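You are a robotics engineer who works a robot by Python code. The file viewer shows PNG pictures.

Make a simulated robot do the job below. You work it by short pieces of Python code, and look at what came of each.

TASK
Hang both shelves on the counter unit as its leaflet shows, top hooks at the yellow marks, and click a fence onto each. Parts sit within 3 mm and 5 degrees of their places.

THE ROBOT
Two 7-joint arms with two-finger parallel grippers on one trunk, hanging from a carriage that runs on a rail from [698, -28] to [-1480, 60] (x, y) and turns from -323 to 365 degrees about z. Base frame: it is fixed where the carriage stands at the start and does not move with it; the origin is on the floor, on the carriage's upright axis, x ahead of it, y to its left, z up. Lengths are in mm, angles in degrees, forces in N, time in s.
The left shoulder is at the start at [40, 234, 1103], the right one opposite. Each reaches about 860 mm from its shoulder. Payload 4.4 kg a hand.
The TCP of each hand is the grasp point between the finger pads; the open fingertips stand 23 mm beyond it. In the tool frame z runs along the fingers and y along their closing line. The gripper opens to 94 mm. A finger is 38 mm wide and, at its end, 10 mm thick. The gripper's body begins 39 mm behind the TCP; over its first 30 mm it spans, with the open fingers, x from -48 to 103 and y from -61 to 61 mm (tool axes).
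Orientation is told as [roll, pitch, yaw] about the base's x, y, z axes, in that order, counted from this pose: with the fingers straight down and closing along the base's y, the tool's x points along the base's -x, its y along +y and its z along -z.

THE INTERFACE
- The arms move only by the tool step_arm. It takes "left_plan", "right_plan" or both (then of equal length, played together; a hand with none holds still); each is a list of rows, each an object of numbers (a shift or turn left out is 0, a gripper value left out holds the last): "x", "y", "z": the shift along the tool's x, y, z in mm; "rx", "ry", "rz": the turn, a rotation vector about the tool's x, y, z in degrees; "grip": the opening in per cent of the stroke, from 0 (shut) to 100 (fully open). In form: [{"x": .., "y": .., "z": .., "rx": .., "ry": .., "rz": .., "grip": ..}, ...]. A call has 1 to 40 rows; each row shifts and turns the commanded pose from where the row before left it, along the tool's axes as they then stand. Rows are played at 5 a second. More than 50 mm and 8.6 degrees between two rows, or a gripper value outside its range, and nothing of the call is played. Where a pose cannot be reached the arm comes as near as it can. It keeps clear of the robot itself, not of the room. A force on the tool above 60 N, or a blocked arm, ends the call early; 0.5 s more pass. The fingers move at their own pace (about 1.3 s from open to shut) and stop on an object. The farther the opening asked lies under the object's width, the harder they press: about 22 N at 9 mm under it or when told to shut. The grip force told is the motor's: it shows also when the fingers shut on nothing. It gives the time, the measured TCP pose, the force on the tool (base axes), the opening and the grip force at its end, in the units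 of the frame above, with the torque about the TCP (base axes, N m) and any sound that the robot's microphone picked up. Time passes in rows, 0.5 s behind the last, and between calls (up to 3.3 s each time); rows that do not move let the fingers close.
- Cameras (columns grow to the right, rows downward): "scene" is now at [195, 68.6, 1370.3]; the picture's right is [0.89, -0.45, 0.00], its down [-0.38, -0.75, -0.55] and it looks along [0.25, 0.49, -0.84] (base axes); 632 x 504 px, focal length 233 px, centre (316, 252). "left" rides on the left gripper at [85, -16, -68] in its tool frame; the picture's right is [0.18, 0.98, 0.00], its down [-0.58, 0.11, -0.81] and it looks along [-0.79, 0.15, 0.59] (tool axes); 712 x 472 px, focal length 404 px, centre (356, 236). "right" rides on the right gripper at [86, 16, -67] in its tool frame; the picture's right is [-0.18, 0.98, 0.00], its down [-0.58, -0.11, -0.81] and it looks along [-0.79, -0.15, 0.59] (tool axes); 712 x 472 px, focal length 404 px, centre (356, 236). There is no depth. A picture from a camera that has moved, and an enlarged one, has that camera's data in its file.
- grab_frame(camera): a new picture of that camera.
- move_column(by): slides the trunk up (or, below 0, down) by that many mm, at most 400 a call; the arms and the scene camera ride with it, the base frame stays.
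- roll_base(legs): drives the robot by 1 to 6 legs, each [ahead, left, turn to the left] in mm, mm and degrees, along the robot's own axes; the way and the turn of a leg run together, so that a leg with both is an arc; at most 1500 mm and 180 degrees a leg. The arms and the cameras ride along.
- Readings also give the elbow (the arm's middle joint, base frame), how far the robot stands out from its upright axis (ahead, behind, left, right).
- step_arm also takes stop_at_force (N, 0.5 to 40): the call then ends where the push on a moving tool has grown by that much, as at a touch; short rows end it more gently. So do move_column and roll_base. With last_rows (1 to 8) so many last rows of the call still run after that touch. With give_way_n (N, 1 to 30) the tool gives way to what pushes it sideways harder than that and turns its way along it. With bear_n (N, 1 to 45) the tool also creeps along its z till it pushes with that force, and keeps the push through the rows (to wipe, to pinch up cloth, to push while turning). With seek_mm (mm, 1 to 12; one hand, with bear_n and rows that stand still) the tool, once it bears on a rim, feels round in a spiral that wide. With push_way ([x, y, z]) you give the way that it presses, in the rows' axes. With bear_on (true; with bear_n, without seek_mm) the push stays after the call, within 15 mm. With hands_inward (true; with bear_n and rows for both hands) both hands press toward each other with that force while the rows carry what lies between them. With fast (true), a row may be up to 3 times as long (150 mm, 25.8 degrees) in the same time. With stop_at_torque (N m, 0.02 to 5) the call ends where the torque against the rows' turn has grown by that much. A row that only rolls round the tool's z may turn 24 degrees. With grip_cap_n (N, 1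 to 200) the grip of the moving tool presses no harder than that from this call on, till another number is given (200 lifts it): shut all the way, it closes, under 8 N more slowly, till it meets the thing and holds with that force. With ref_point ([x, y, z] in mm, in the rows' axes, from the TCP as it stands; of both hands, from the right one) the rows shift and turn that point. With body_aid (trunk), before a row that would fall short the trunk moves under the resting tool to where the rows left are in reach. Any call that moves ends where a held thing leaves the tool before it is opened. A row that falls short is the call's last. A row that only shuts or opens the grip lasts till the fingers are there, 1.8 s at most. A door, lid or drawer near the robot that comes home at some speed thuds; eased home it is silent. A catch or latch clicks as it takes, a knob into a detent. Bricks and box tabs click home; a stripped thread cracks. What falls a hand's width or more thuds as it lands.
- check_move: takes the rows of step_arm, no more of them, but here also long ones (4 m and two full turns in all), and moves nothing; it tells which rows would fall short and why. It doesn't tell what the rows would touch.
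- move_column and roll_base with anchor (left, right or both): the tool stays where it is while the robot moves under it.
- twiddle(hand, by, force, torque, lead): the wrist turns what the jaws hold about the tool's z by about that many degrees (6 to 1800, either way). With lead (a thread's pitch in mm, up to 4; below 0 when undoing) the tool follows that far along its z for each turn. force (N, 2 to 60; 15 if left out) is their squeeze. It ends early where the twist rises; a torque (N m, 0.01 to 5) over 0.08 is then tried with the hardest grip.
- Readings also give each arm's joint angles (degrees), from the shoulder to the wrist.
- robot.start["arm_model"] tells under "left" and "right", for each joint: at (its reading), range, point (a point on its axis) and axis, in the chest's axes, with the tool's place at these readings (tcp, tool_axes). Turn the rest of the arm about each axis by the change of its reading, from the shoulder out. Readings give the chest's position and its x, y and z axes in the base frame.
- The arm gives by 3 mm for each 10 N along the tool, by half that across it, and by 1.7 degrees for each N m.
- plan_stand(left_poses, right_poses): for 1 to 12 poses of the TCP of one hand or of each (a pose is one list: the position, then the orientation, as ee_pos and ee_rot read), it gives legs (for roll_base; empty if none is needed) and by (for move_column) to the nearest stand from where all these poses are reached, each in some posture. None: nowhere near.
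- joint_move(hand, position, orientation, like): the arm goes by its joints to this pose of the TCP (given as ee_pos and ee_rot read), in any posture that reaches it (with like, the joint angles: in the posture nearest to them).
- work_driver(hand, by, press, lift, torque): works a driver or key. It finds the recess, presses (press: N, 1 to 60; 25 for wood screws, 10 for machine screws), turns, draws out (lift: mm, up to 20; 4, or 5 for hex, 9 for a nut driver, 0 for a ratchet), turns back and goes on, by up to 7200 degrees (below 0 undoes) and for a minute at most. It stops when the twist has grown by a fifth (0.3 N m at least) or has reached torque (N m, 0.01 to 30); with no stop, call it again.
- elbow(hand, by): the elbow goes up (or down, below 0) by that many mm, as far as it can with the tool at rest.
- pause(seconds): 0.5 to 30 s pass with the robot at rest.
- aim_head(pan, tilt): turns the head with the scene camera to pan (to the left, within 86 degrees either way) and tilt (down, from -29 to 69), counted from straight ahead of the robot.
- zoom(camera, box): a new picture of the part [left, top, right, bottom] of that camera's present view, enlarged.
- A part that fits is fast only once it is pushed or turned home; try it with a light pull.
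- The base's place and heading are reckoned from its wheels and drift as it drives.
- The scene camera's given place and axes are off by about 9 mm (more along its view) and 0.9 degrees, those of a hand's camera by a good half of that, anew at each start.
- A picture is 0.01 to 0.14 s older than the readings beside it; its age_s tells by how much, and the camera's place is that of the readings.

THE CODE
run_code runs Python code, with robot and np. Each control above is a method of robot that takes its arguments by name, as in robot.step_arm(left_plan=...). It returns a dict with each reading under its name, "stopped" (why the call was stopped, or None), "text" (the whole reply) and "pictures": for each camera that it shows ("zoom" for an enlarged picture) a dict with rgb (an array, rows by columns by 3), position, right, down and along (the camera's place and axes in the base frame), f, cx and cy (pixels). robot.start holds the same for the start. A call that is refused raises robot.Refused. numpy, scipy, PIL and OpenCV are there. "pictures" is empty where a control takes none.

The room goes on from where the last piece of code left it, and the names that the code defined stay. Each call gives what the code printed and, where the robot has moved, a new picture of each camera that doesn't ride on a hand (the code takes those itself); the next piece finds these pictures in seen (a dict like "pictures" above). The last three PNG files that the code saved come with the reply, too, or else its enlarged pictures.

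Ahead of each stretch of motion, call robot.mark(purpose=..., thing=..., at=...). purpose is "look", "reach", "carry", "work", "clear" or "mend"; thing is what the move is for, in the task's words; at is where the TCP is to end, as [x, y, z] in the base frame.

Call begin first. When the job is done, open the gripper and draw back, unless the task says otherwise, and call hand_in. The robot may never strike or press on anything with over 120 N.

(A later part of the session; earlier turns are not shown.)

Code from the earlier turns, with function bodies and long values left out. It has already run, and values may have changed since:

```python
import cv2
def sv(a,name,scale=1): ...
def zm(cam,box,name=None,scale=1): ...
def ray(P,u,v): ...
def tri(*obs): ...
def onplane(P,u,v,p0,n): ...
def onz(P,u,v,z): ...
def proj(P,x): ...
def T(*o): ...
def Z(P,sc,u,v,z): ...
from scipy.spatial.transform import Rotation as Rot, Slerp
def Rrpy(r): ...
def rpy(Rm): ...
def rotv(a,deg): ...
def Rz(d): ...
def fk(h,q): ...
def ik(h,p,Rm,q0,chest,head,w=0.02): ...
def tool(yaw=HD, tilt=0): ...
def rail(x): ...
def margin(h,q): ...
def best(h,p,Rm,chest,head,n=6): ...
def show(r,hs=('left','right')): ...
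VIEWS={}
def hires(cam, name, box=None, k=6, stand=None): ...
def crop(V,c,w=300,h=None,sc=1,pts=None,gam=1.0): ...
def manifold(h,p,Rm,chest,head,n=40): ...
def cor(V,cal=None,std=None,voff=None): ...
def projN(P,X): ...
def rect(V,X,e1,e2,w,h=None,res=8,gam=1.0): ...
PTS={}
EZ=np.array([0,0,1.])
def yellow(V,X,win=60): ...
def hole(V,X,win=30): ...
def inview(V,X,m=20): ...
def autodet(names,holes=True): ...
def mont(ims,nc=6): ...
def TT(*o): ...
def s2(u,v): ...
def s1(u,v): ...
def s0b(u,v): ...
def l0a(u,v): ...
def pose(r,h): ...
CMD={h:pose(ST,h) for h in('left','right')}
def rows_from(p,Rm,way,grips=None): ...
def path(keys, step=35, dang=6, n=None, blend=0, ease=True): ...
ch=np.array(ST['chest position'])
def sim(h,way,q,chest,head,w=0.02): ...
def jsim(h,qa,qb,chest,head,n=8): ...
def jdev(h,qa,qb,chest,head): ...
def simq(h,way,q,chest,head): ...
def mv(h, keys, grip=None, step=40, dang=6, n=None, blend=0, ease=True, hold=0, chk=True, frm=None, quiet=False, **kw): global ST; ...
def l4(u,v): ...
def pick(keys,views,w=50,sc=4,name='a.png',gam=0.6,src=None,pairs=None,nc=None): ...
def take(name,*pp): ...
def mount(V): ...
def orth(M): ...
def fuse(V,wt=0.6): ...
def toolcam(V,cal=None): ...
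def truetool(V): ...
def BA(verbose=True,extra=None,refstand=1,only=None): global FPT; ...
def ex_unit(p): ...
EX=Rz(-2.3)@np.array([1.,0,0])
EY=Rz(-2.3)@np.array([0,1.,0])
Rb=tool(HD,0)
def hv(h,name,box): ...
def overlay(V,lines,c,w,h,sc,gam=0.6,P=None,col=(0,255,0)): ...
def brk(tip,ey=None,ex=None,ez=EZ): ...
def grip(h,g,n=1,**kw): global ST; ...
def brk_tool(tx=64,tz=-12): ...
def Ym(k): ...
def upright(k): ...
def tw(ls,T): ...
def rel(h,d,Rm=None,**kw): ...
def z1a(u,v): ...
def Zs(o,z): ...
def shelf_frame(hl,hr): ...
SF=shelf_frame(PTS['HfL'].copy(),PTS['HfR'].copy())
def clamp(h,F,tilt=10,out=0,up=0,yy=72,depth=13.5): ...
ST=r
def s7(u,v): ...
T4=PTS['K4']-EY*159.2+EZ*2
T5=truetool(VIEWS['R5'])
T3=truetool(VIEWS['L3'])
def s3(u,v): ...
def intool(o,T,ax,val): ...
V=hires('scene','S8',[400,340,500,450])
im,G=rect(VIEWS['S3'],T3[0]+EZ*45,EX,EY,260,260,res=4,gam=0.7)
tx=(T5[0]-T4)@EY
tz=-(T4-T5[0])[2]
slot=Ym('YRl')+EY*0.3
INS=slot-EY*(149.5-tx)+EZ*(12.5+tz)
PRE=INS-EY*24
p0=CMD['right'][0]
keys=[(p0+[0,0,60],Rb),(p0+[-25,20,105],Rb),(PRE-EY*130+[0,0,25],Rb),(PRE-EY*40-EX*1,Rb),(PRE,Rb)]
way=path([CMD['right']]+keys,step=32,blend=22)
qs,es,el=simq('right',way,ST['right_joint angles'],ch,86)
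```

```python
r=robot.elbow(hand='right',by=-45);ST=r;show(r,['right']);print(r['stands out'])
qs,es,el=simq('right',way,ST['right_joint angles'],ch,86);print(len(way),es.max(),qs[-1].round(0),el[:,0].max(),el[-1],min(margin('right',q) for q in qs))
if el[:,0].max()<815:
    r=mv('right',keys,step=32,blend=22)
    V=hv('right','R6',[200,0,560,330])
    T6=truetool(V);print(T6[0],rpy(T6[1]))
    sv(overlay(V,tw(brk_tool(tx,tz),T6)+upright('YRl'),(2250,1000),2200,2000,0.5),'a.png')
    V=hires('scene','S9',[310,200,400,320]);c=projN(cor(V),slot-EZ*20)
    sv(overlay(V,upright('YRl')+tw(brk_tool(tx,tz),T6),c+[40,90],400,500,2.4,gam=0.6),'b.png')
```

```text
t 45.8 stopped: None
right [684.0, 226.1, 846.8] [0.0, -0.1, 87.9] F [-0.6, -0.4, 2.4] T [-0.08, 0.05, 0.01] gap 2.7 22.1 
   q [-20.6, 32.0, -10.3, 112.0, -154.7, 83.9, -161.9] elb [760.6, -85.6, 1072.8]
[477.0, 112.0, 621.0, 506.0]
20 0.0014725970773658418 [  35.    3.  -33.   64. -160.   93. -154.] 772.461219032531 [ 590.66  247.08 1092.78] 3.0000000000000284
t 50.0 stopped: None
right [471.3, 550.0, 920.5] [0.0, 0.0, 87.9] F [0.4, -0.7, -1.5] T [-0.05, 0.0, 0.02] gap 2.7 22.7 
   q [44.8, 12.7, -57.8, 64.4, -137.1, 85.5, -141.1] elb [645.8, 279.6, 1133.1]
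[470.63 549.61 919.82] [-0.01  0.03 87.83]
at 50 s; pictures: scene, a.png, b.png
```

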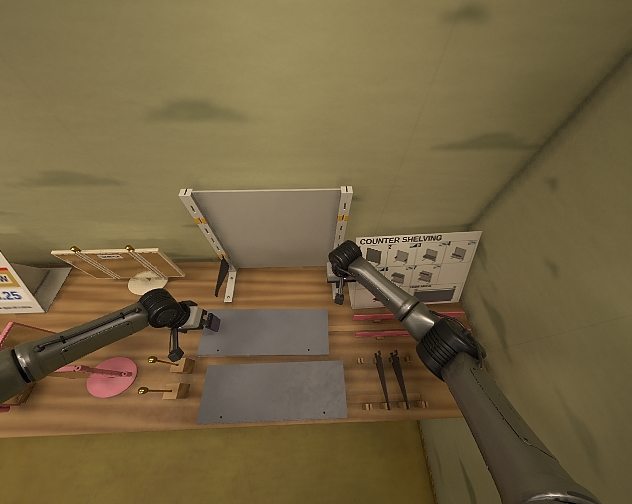

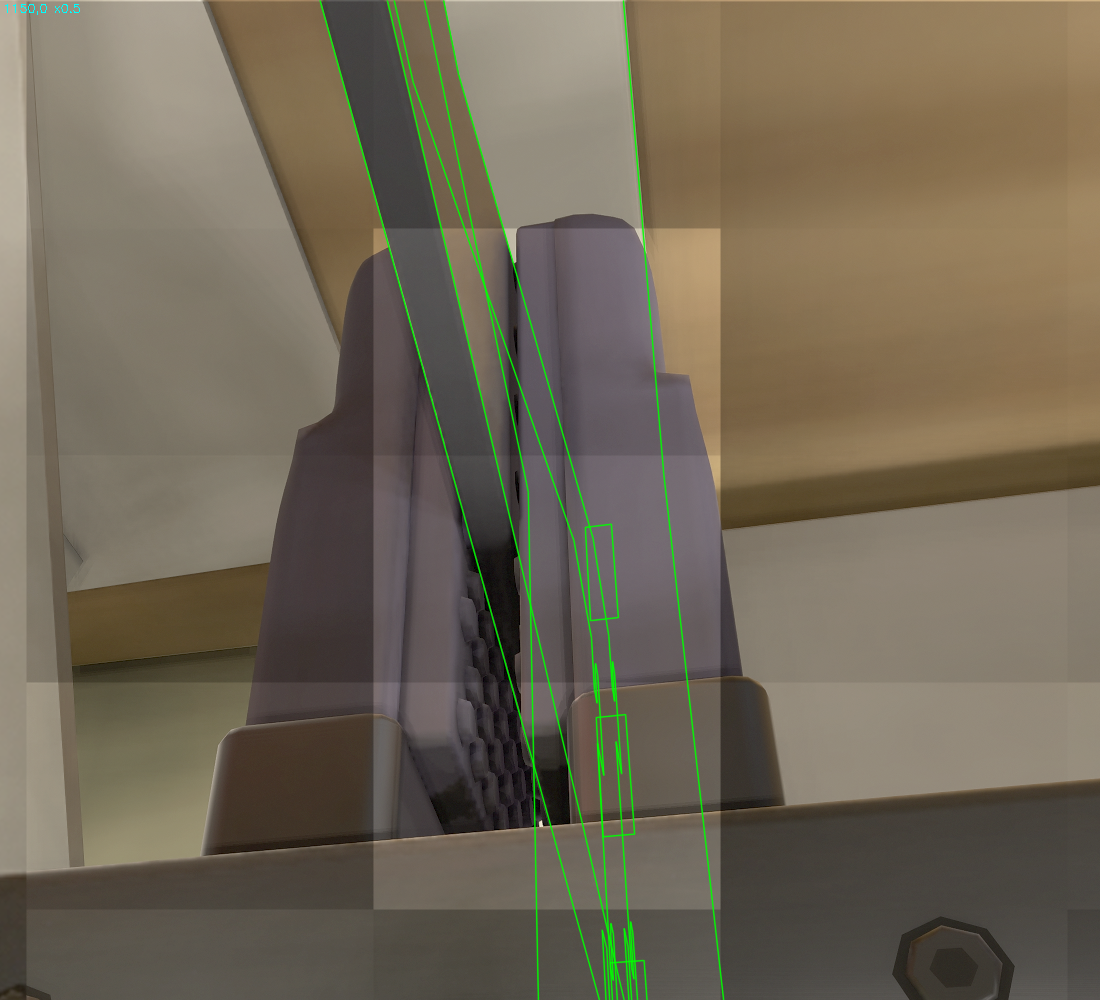

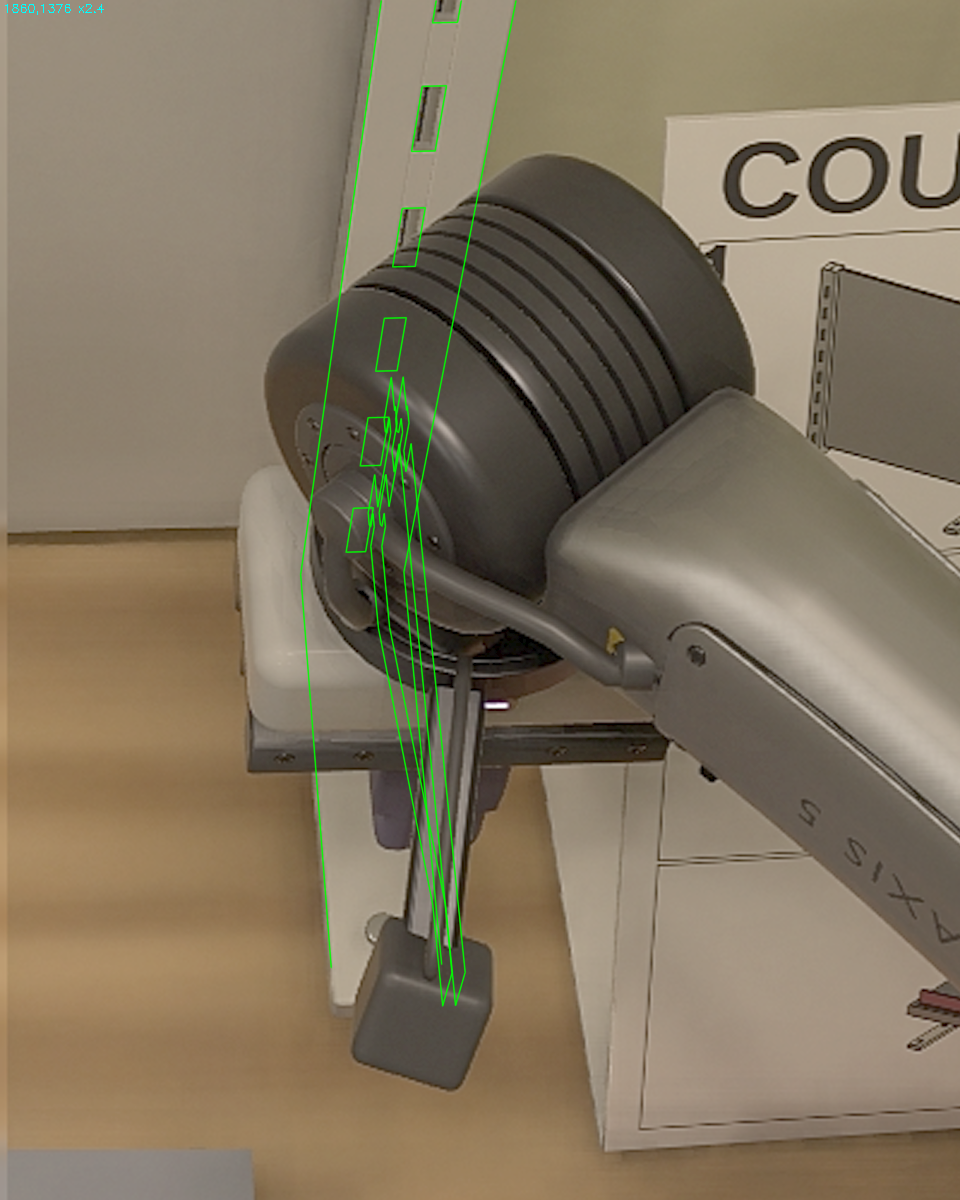

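```python
p=CMD['right'][0];UM=np.array([EX,EY,EZ])
r=mv('right',[(p+EY*8+EX*0.4,Rb),(p+EY*28.5+EX*0.4,Rb)],step=3,ease=False,stop_at_force=5)
print(UM@(np.array(r['right_ee_pos'])-INS))
```

```text
t 52.7 stopped: stopped in row 10 (right hand): the force on the tool changed by as much as was asked; the commanded pose now lies on the row's line, as far along as the tool got
right [473.0, 574.5, 919.5] [0.0, 0.0, 87.9] F [0.0, -0.4, -1.7] T [-0.08, -0.01, 0.01] gap 2.7 22.2 
   q [47.4, 9.6, -56.9, 56.3, -137.0, 83.4, -145.0] elb [629.5, 291.9, 1143.5]
[ 0.98 -0.69 -0.49]
at 53 s; pictures: scene
```

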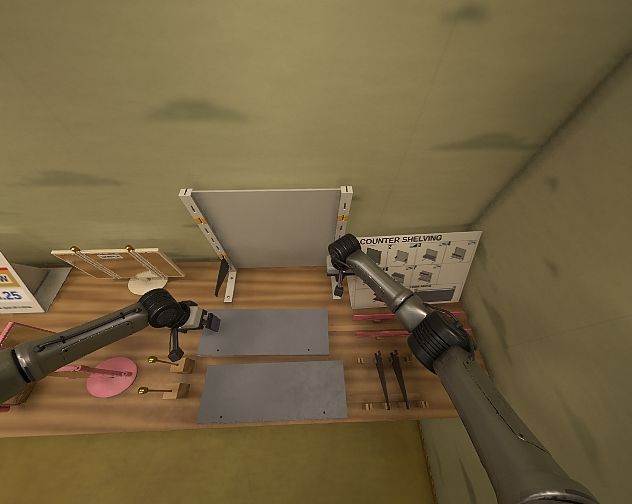

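```python
robot.mark(purpose='work',thing='bracket',at=(INS-EZ*13).round(1).tolist())
p=CMD['right'][0];CMD['right']=(p,Rb)
r=mv('right',[(p-EZ*17+EY*0.5-EX*0.3,Rb)],step=2,ease=False,stop_at_force=7)
print(UM@(np.array(r['right_ee_pos'])-INS))
V=hv('right','R7',[200,0,560,330])
T7=truetool(V);print(T7[0],rpy(T7[1]))
sv(overlay(V,tw(brk_tool(tx,tz),T7)+upright('YRl'),(2250,1000),2200,2000,0.4),'a.png')
```

```text
t 54.7 stopped: stopped in row 8 (right hand): the force on the tool changed by as much as was asked; the commanded pose now lies on the row's line, as far along as the tool got
right [471.6, 574.3, 908.6] [0.0, 0.0, 87.9] F [0.2, -2.1, -0.8] T [-0.02, 0.04, -0.02] gap 2.7 22.4 
   q [47.3, 8.8, -57.4, 53.7, -137.1, 81.5, -145.8] elb [621.2, 293.5, 1142.4]
[ -0.41  -0.94 -11.39]
[471.06 574.14 908.71] [-0.04 -0.04 87.82]
at 55 s; pictures: scene, a.png
```

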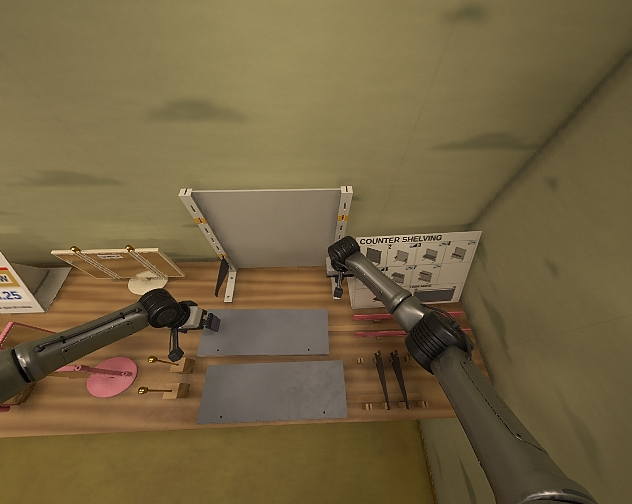

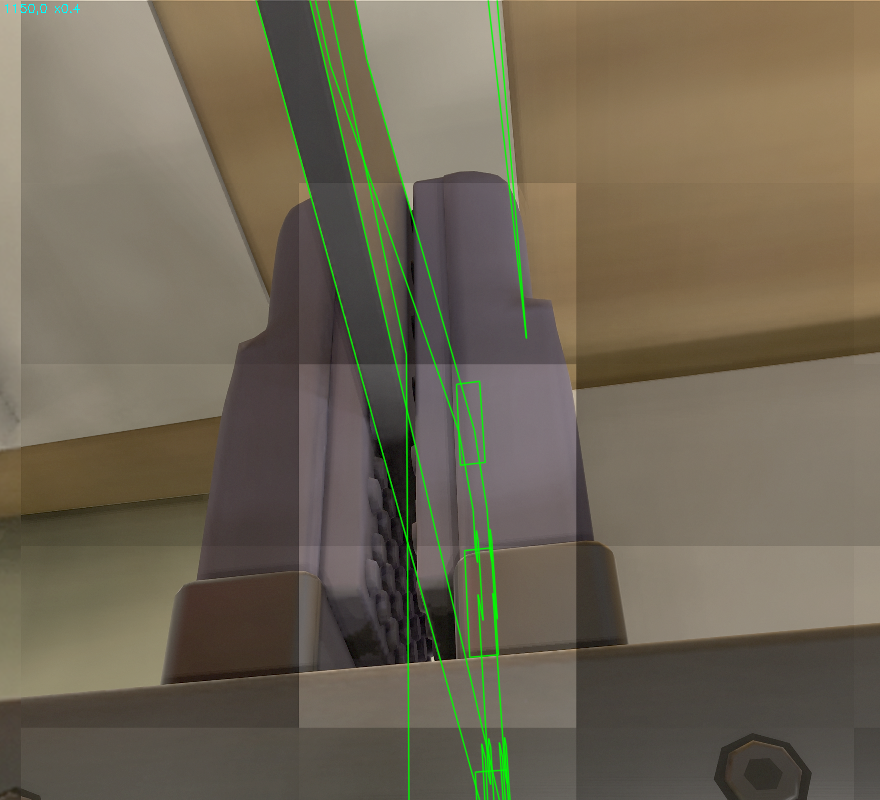

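```python
W=clamp('right',SF,out=8,up=90)
robot.mark(purpose='clear',thing='bracket',at=W[0].round(1).tolist())
p=CMD['right'][0];CMD['right']=(p,Rb)
r=grip('right',28)
keys=[(p+EZ*50-EY*35-EX*3,Rb),(p+EZ*58-EY*90-EX*25,Rb),W]
n=len(path([CMD['right']]+keys,step=28,blend=18));print(n)
r=mv('right',keys,step=28,blend=18,grip=[28,28,28,40]+[100]*(n-4))
V=hv('right','R8',[0,0,712,330])
seatR=Ym('YRl')+EY*0.3-EY*149.5;seatL=Ym('YLl')+EY*0.3-EY*149.5
def shelf(F):
    o,M=F;L_=217.25;D=152.7
    ls=[[(-L_,0,0),(L_,0,0),(L_,D,0),(-L_,D,0),(-L_,0,0)]]
    for sg in(-1,1):
        ls.append([(sg*L_,0,0),(sg*L_,0,-26),(sg*L_,3,-26),(sg*L_,3,-18),(sg*L_,D-5.4,-18),(sg*L_,D-5.4,-4),(sg*L_,D,-4),(sg*L_,D,0)])
        ls.append([(sg*150+3*np.cos(t),15+3*np.sin(t),0) for t in np.linspace(0,2*np.pi,17)])
    return [[o+M@np.array(q) for q in l] for l in ls]
sv(overlay(V,shelf(SF)+brk(seatR)+upright('YRl'),(2136,1000),4272,2000,0.33),'a.png')
V=hires('scene','S10',[[310,235,400,320],[190,290,340,370]]);c=projN(cor(V),slot-EZ*20)
sv(overlay(V,brk(seatR),c+[0,90],200,340,3.5,gam=0.6),'b.png')
```

```text
t 55.7 stopped: None
right [471.4, 576.3, 910.1] [0.0, -0.1, 87.9] F [0.2, -0.1, 0.0] T [0.02, -0.03, 0.01] gap 26.8 0.1 
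   q [47.5, 8.6, -57.4, 53.3, -137.0, 81.4, -146.0] elb [621.6, 294.7, 1140.6]
11
t 58.5 stopped: None
right [387.1, 407.4, 930.4] [10.0, -0.1, 86.0] F [-0.1, -0.7, -0.6] T [0.03, 0.01, -0.03] gap 94.2 0.0 
   q [29.9, 17.0, -58.4, 96.0, -140.5, 89.1, -121.7] elb [669.6, 201.3, 1072.5]
at 59 s; pictures: scene, a.png, b.png
```

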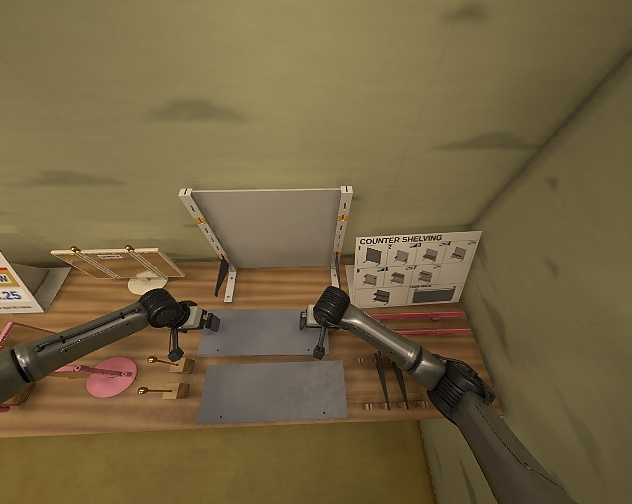

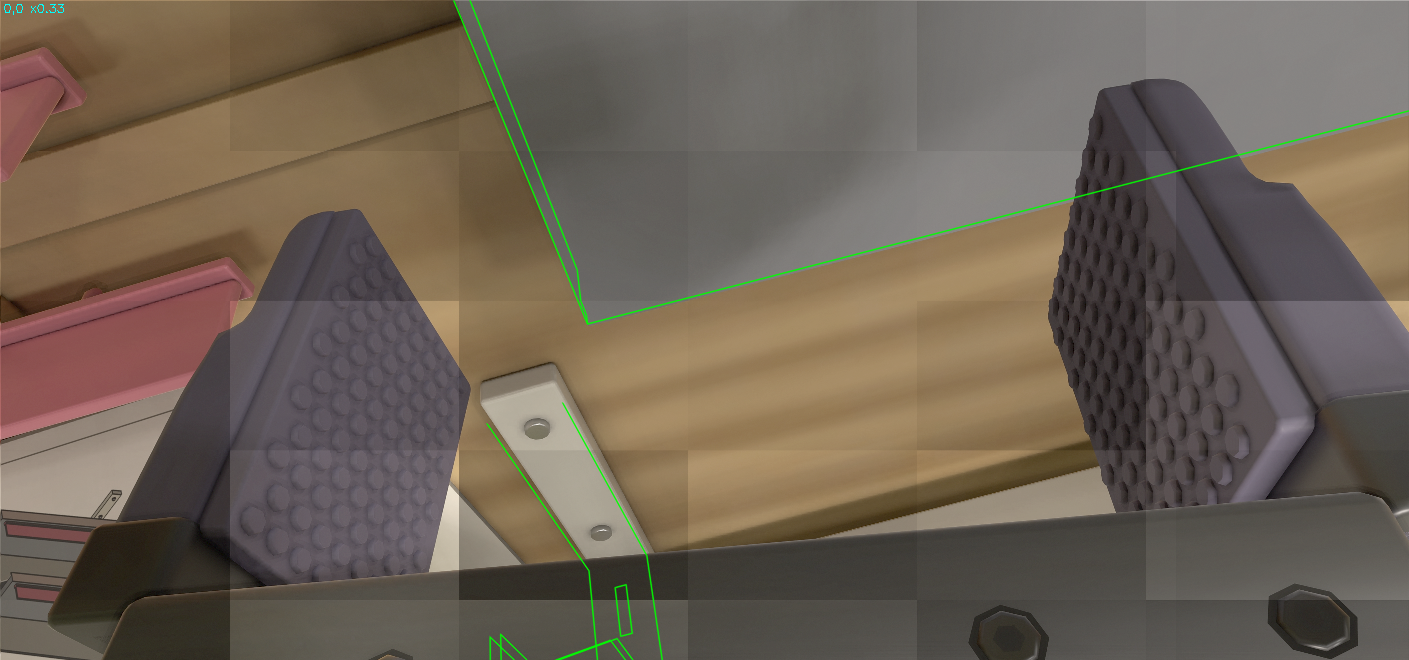

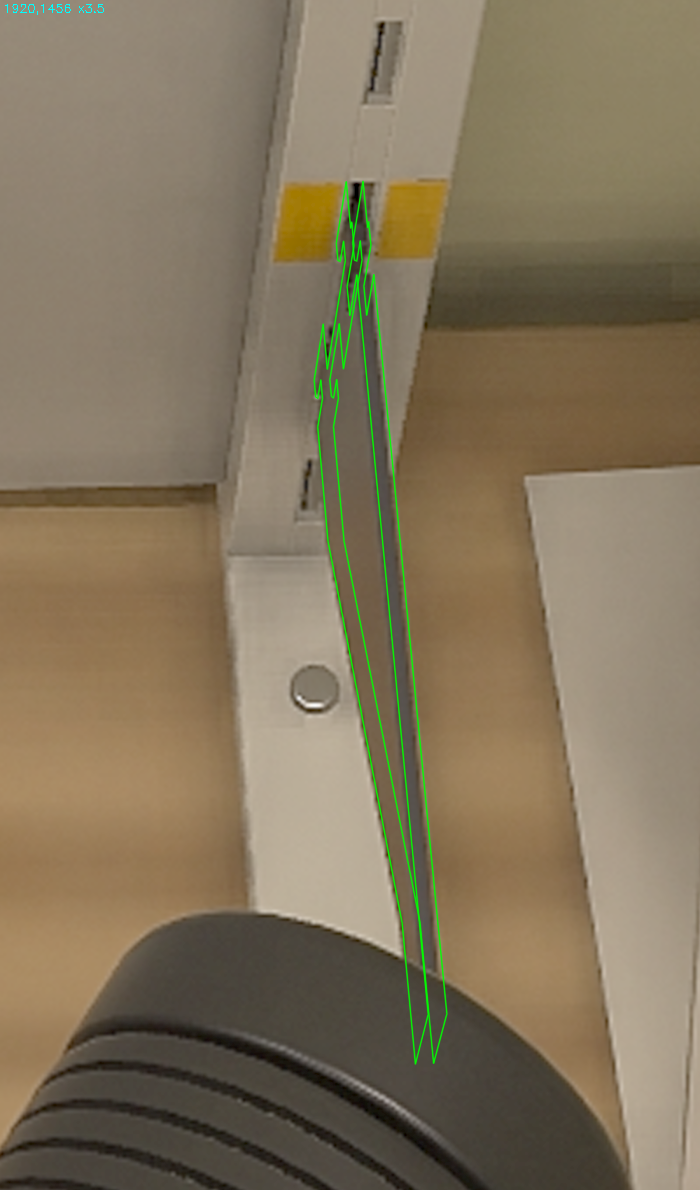

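```python
def mv2(keysL,keysR,n,frm=None,blend=0,ease=True,hold=0,chk=True,gl=None,gr=None,**kw):
    global ST
    plans={};ends={}
    for h,keys,g in(('left',keysL,gl),('right',keysR,gr)):
        p0,R0_=(frm or CMD)[h];way=path([(p0,R0_)]+list(keys),n=n,blend=blend,ease=ease,step=30);way+=[way[-1]]*hold
        plans[h+'_plan']=rows_from(p0,R0_,way,None if g is None else (list(g) if np.ndim(g) else [g]*len(way)))
        ends[h]=(CMD[h][0]+way[-1][0]-p0,way[-1][1]@R0_.T@CMD[h][1])
    if chk:
        c=robot.check_move(**plans)['text']
        if not c.startswith('every row'): print('NOT MOVED:',c);return None
    r=robot.step_arm(**plans,**kw);ST=r
    for h in ends: CMD[h]=pose(r,h) if r['stopped'] else ends[h]
    show(r);return r
SF=shelf_frame(PTS['HfL'].copy(),PTS['HfR'].copy());SN=shelf_frame(PTS['HnL'].copy(),PTS['HnR'].copy())
TL=truetool(VIEWS['L9']);TR=truetool(VIEWS['R8']);print(TL[0],rpy(TL[1]),TR[0],rpy(TR[1]),CMD['left'][0],CMD['right'][0])
gl=clamp('left',SF,tilt=11,out=4);gr=clamp('right',SF,tilt=11,out=4)
robot.mark(purpose='reach',thing='shelf',at=gr[0].round(1).tolist())
r=mv2([gl],[gr],n=8,frm={'left':TL,'right':TR})
print(gl[0],gr[0])
V=hv('left','L10',[0,0,712,330]);sv(overlay(V,shelf(SF),(2136,1000),4272,2000,0.33),'a.png')
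V=hv('right','R9',[0,0,712,330]);sv(overlay(V,shelf(SF),(2136,1000),4272,2000,0.33),'b.png')
def tips_in(h,T,F):
    sg=-1 if h=='left' else 1
    return [F[1].T@(T[0]+T[1]@np.array([0,a*47,23])-F[0]) for a in(-sg,sg)]
print(tips_in('left',truetool(VIEWS['L10']),SF),tips_in('right',truetool(VIEWS['R9']),SF))
```

```text
[ 20.34 428.29 929.33] [-9.83 -0.19 86.15] [386.62 407.27 930.25] [10.02 -0.08 86.01] [ 20.93 428.47 930.5 ] [386.02 403.76 930.5 ]
t 60.6 stopped: None
left [23.4, 429.3, 839.9] [-10.8, 0.0, 86.0] F [0.7, 0.0, 0.5] T [0.01, 0.01, 0.01] gap 93.8 0.1 
   q [43.6, 53.6, -88.4, 85.5, 72.7, -46.9, 34.0] elb [-169.0, 231.3, 1204.7]
right [384.3, 403.0, 842.5] [11.0, 0.1, 86.2] F [-0.3, 0.4, 0.4] T [0.0, 0.02, 0.0] gap 94.2 0.0 
   q [26.4, 14.8, -61.1, 82.9, -143.1, 75.9, -126.9] elb [653.3, 179.7, 1055.1]
[ 24.85 428.54 841.1 ] [383.02 404.09 841.1 ]
[array([-222.5 ,   72.4 ,  -14.49]), array([-130.18,   72.31,    3.2 ])] [array([223.04,  70.16, -11.7 ]), array([130.77,  70.23,   6.24])]
at 61 s; pictures: scene, a.png, b.png
```

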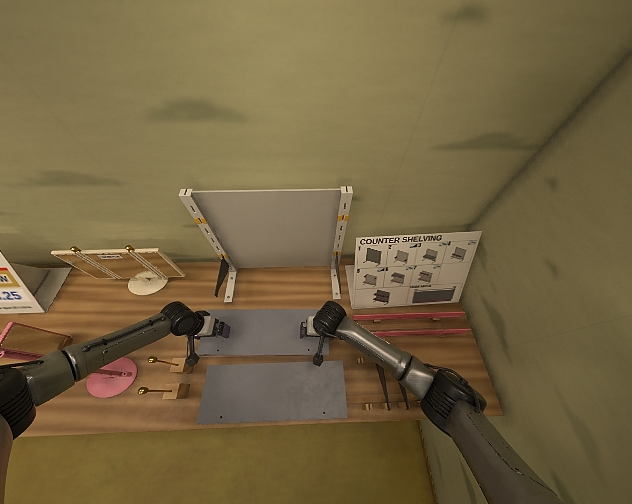

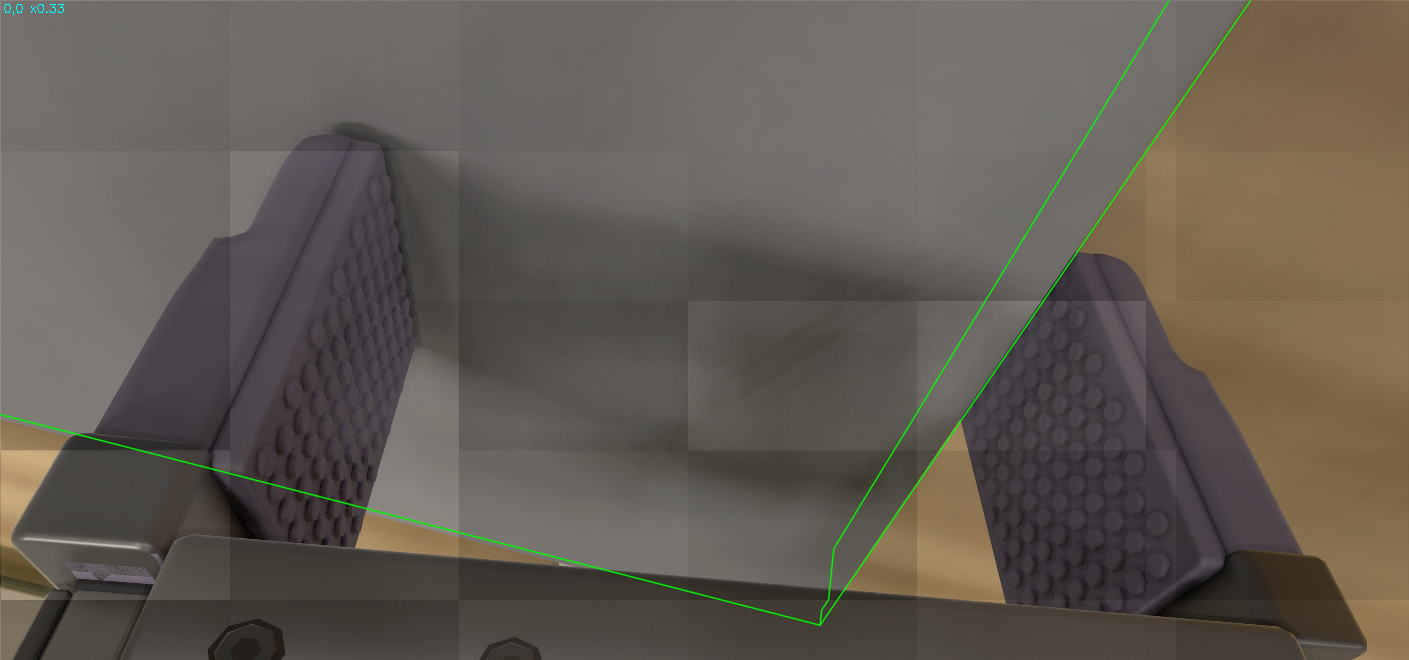

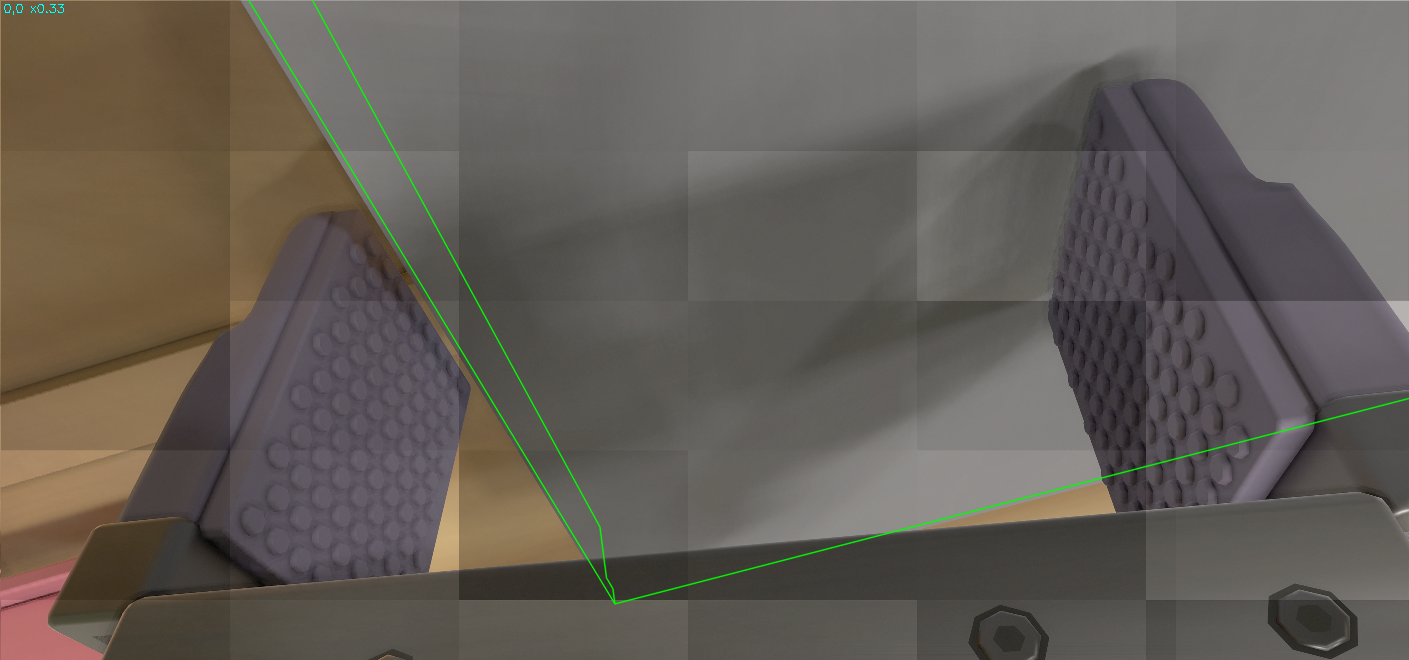

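```python
ex_,ey_=SF[1][:,0],SF[1][:,1]
r=mv2([(CMD['left'][0]+ex_*4+EZ*0.3,CMD['left'][1])],[(CMD['right'][0]-ex_*4+ey_*1.5-EZ*1,CMD['right'][1])],n=2,chk=False)
Cc=SF[0]+ey_*72
refp=(CMD['right'][1].T@(Cc-CMD['right'][0])).round(2).tolist();print(refp)
r=robot.step_arm(left_plan=[{}]*6,right_plan=[{}]*6,bear_n=18,hands_inward=True,ref_point=refp);ST=r
print(r['text'])
```

```text
t 61.3 stopped: None
left [26.3, 428.7, 841.3] [-10.8, 0.0, 86.0] F [-0.2, -0.5, 0.2] T [-0.02, -0.01, 0.01] gap 93.8 0.1 
   q [43.7, 53.6, -88.4, 86.2, 72.1, -47.2, 34.9] elb [-165.1, 236.0, 1207.5]
right [379.1, 404.3, 840.6] [11.0, 0.1, 86.2] F [-0.3, -0.4, -0.3] T [0.0, 0.0, 0.05] gap 94.2 0.0 
   q [26.8, 13.9, -61.3, 81.7, -143.2, 75.6, -127.0] elb [650.4, 181.8, 1056.3]
[-2.42, 168.62, 50.35]
clock: 62.7
left_ee_pos: [30.2, 427.6, 840.8]
left_ee_rot: [-9.4, 0.0, 86.1]
left_force: [-18.3, 2.5, -1.9]
left_mean force: [-13.79, 0.99, -1.14]
left_torque: [0.06, 0.46, -0.08]
left_finger_gap: 93.9
left_finger_force: 0.1
left_joint angles: [43.9, 53.2, -88.6, 86.6, 69.9, -48.2, 37.1]
left_elbow: [-163.3, 233.3, 1201.3]
right_ee_pos: [377.7, 404.1, 839.7]
right_ee_rot: [9.2, 0.1, 85.9]
right_force: [18.3, -2.0, 0.4]
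right_mean force: [14.78, -1.45, 1.12]
right_torque: [-0.11, -0.54, 0.1]
right_finger_gap: 94.3
right_finger_force: 0.1
right_joint angles: [27.3, 13.2, -62.0, 80.9, -144.1, 76.8, -126.2]
right_elbow: [643.5, 189.7, 1060.8]
left joints allow a turn about the tool's z of: [210.0, -140.0]
right joints allow a turn about the tool's z of: [320.0, -80.0]
trunk travel left (down, up): [-520.0, 250.0]
robot x, y, heading: [336.6, -16.4, 86.0]
stands out: [478.0, 94.0, 585.0, 373.0]
chest position: [334.8, -13.9, 1382.6]
chest axes: [[0.0697, 0.9976, 0.0], [-0.9976, 0.0697, -0.0002], [-0.0002, 0.0001, 1.0]]
head pan, tilt: [0.1, 58.0]
at 63 s; pictures: scene
```

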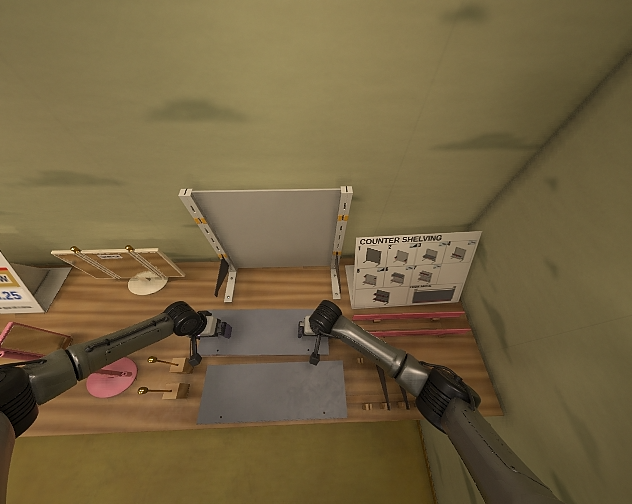

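```python
def shelf_from_tools(Tl,Tr):
    a=Tl[0]+Tl[1]@np.array([0,47,23.]);b=Tr[0]+Tr[1]@np.array([0,-47,23.]);return a,b
def carry(keys,n,N=18,blend=0,hold=0,ease=True,chk=True,**kw):
    # keys: list of (shift of the shelf's middle, turn matrix), reckoned from now
    global ST
    a,b=shelf_from_tools(CMD['left'],CMD['right']);C=(a+b)/2
    way=path([(C,np.eye(3))]+[(C+np.array(d,float),Q) for d,Q in keys],n=n,blend=blend,ease=ease,step=25);way+=[way[-1]]*hold
    plans={h+'_plan':rows_from(C,CMD[h][1],[(p,Q@CMD[h][1]) for p,Q in way]) for h in('left','right')}
    if chk:
        c=robot.check_move(**{h+'_plan':rows_from(*CMD[h],[(p+Q@(CMD[h][0]-C),Q@CMD[h][1]) for p,Q in way]) for h in('left','right')})['text']
        if not c.startswith('every row'): print('NOT MOVED:',c);return None
    refp=(CMD['right'][1].T@(C-CMD['right'][0])).round(2).tolist()
    if N: kw.update(bear_n=N,hands_inward=True)
    r=robot.step_arm(**plans,ref_point=refp,**kw);ST=r
    p,Q=way[-1]
    for h in('left','right'): CMD[h]=(np.array(r[h+'_ee_pos']),Q@CMD[h][1])
    show(r);print({h:r.get(h+'_mean force') for h in('left','right')});return r
I3=np.eye(3)
for h in('left','right'): CMD[h]=(np.array(ST[h+'_ee_pos']),CMD[h][1])
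robot.mark(purpose='carry',thing='shelf',at=[432,583,940])
r=carry([([0,0,30],I3)],n=5,hold=2)
V=hv('left','L11',[0,0,712,330]);V2=hv('right','R10',[0,0,712,330])
SF2=(SF[0]+[0,0,30],SF[1])
sv(overlay(V,shelf(SF2),(2136,1000),4272,2000,0.3),'a.png');sv(overlay(V2,shelf(SF2),(2136,1000),4272,2000,0.3),'b.png')
```

```text
t 64.3 stopped: None
left [28.5, 427.0, 869.9] [-9.5, 0.0, 86.1] F [-18.2, 0.3, -3.4] T [0.03, 0.42, -0.09] gap 93.9 0.0 
   q [45.5, 56.0, -87.6, 91.7, 69.8, -51.2, 38.9] elb [-178.5, 230.1, 1216.7]
right [377.6, 403.2, 868.1] [9.7, 0.3, 86.0] F [17.5, -2.0, -3.0] T [-0.02, -0.45, 0.1] gap 94.3 0.1 
   q [28.3, 14.6, -61.8, 86.1, -142.9, 80.4, -124.0] elb [653.0, 192.6, 1065.8]
{'left': [-17.19, 0.94, -2.92], 'right': [17.84, -1.75, -3.25]}
at 64 s; pictures: scene, a.png, b.png
```

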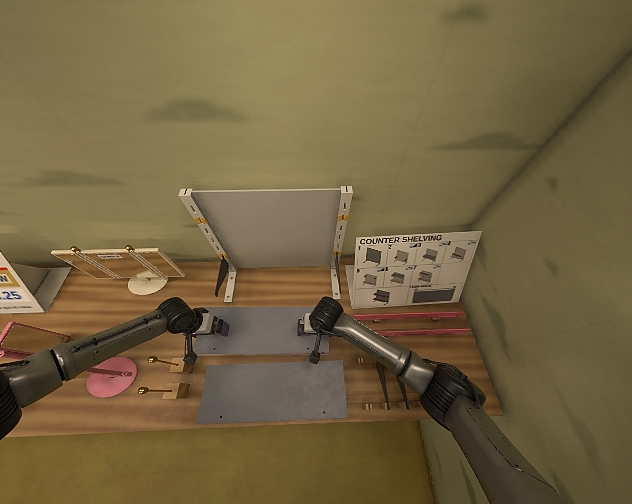

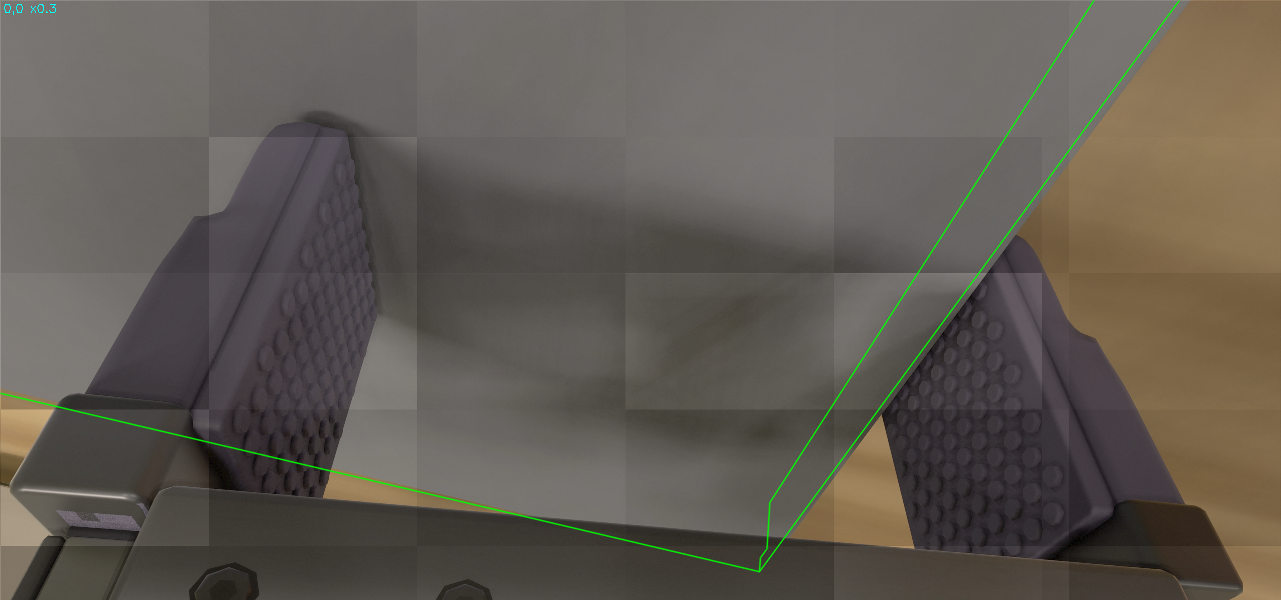

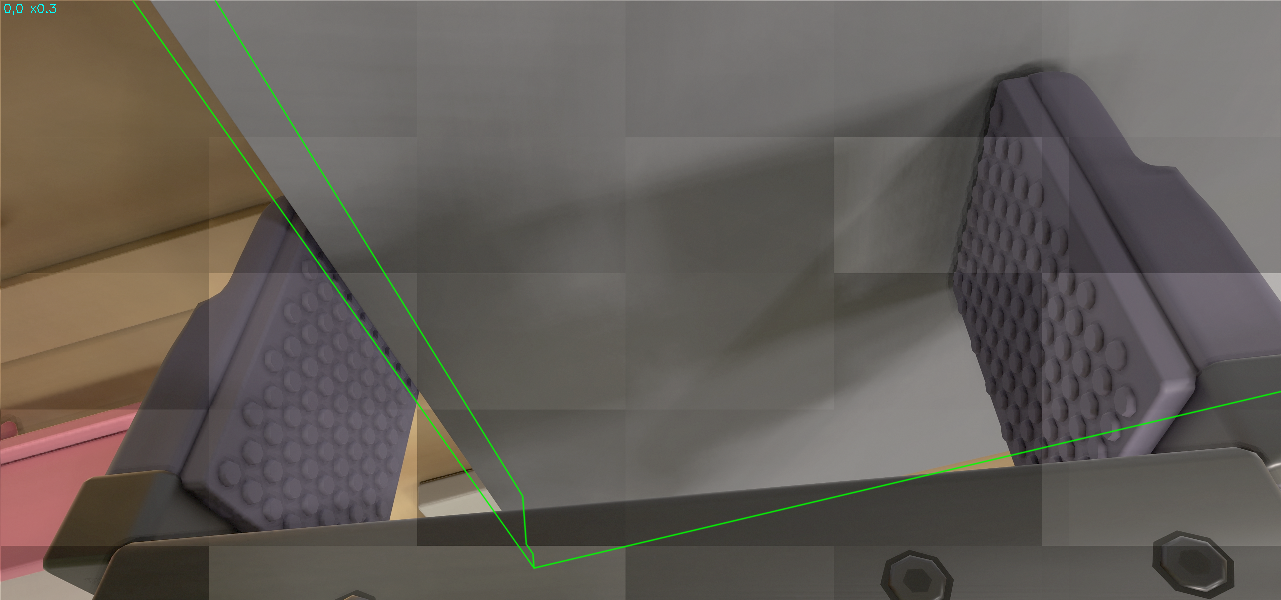

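```python
U=(Ym('YLl')+Ym('YRl'))/2+EY*0.3;print(U,np.degrees(np.arctan2(*(Ym('YRl')-Ym('YLl'))[1::-1])))
FT=(U-EY*153.7+EZ*4,UM.T)   # the lower shelf in its place
Cn=SF[0]+SF[1][:,1]*72+np.array([-1.3,-0.5,28.5])
Ct=FT[0]+EY*(72-8)+EZ*24
Q=FT[1]@SF[1].T;d=Ct-Cn;print(d,Rot.from_matrix(Q).as_rotvec(degrees=True))
r=carry([([0,0,d[2]+8],I3),(d*[0.75,0.75,1]+[0,0,6],Q),(d,Q)],n=16,blend=14,hold=1)
V=hires('scene','S11',[170,225,380,330])
FH=(FT[0]-EY*8+EZ*24,FT[1])
sv(overlay(V,shelf(FH)+brk(seatL)+brk(seatR),(1650,1670),1260,630,1.1),'a.png')
V=hv('left','L12',[0,0,712,330]);V2=hv('right','R11',[0,0,712,330])
sv(overlay(V,shelf(FH),(2136,1000),4272,2000,0.3),'b.png');sv(overlay(V2,shelf(FH),(2136,1000),4272,2000,0.3),'c.png')
```

```text
[265.61 668.97 918.39] -2.3043811438903097
[ 59.37 163.52  94.84] [0.   0.   1.61]
t 67.9 stopped: None
left [87.7, 587.4, 965.6] [-9.6, 0.1, 88.0] F [-18.6, 0.6, -3.2] T [0.03, 0.45, -0.07] gap 93.9 0.1 
   q [58.5, 40.3, -79.0, 71.6, 78.8, -68.3, 31.0] elb [-96.9, 319.7, 1227.1]
right [438.9, 572.8, 962.1] [9.8, 0.1, 87.8] F [16.3, -0.8, -4.0] T [-0.06, -0.41, 0.08] gap 94.3 0.2 
   q [49.4, 11.6, -58.0, 63.3, -126.7, 82.4, -141.7] elb [640.8, 300.2, 1153.6]
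{'left': None, 'right': None}
at 68 s; pictures: scene, a.png, b.png, c.png
```

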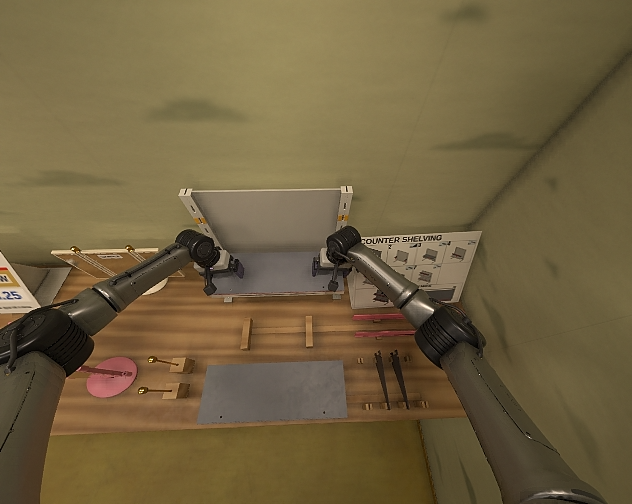

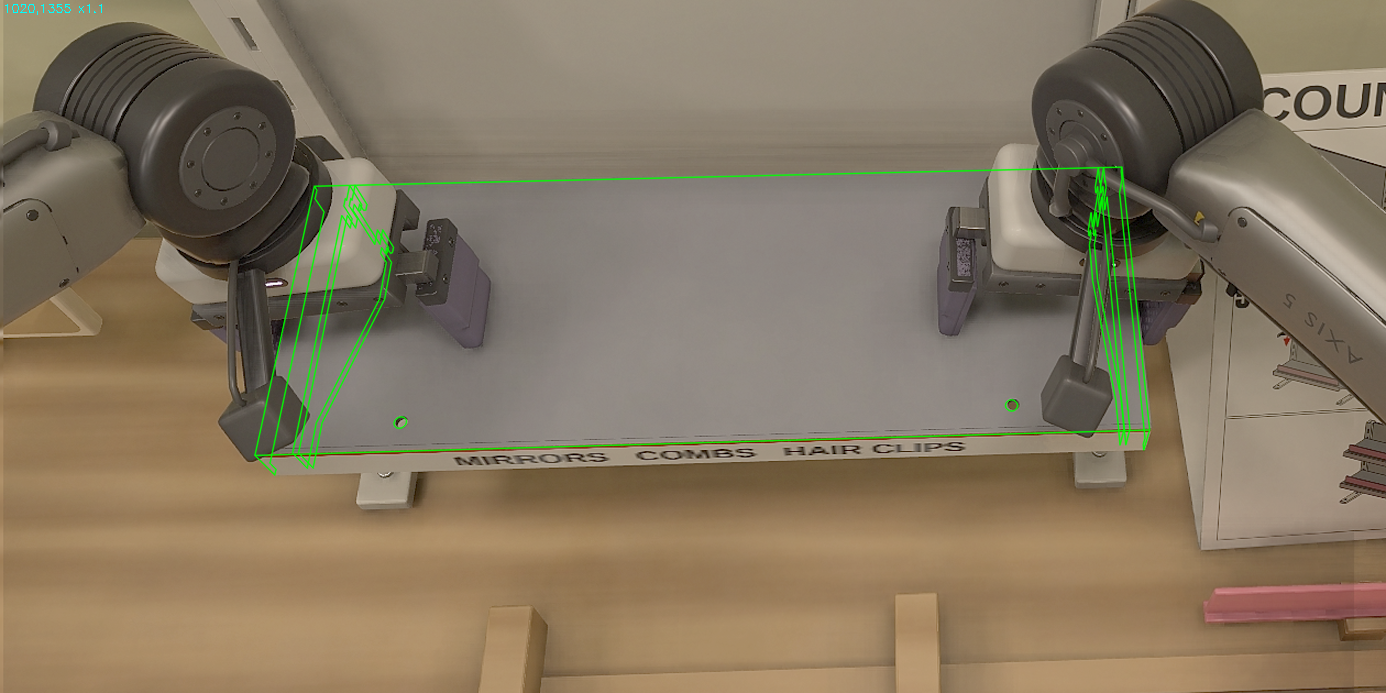

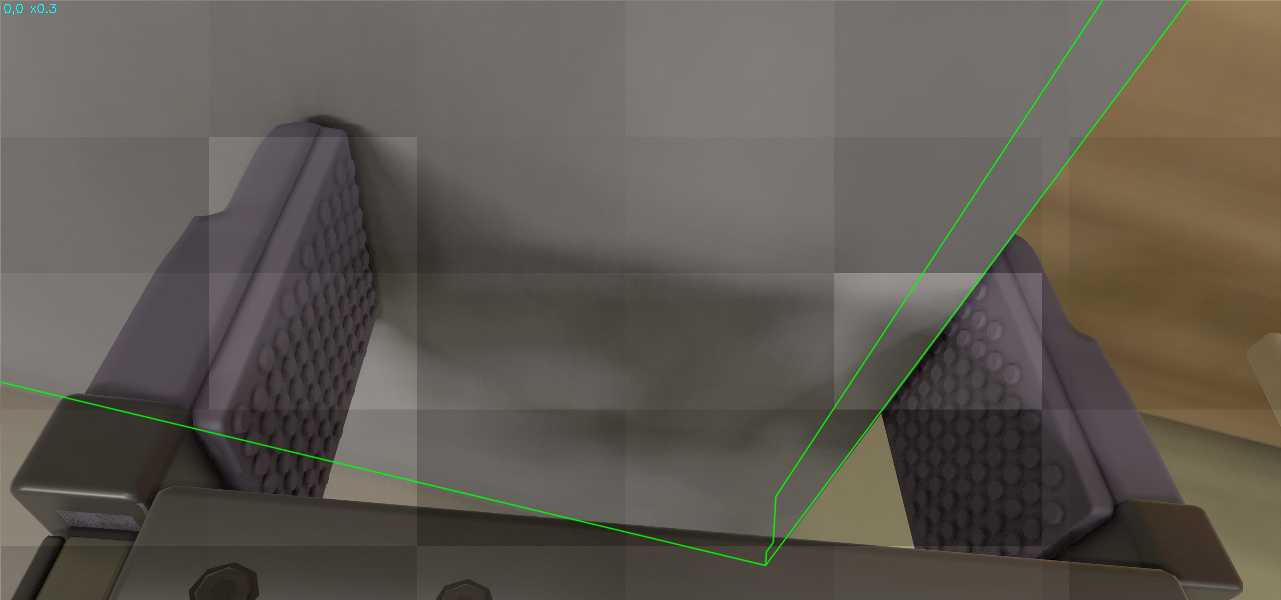

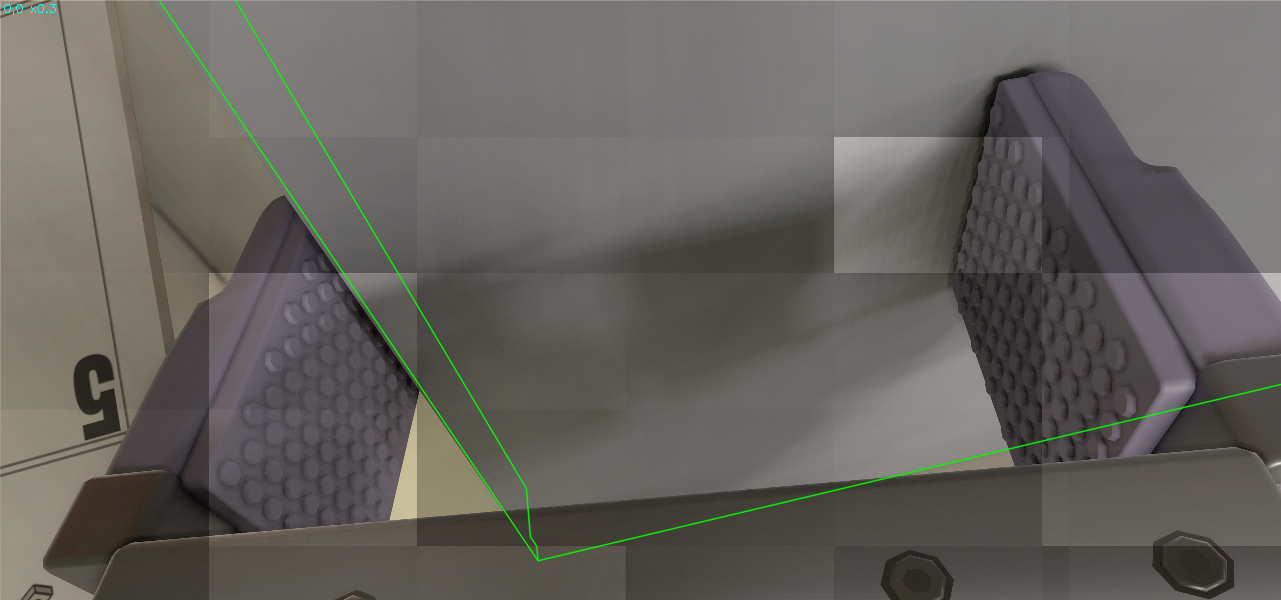

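```python
def holes_at(V,F,zs=(0,0)):
    out=[];ims=[]
    for sg,dz in zip((-1,1),zs):
        X=F[0]+F[1]@np.array([sg*150,15,dz]);bl,im=hole(V,X,20);ims.append(cv2.resize(im,(300,300)))
        out.append(F[1].T@(bl[0][0]-X) if bl else None)
    return out,ims
o,ims=holes_at(VIEWS['S11'],FH,(1.2,-0.4));print(o)
im,G=rect(VIEWS['S11'],FH[0]+EY*76,EX,EY,480,200,res=2.8,gam=0.8)
for yy in(0,152.7): cv2.line(im,(0,int((100+76-yy)*2.8)),(1344,int((100+76-yy)*2.8)),(0,255,0),1)
sv(im,'a.png');sv(mont(ims,2),'b.png')
```

```text
[None, array([1.03, 0.66, 0.  ])]
at 68 s; pictures: a.png, b.png
```

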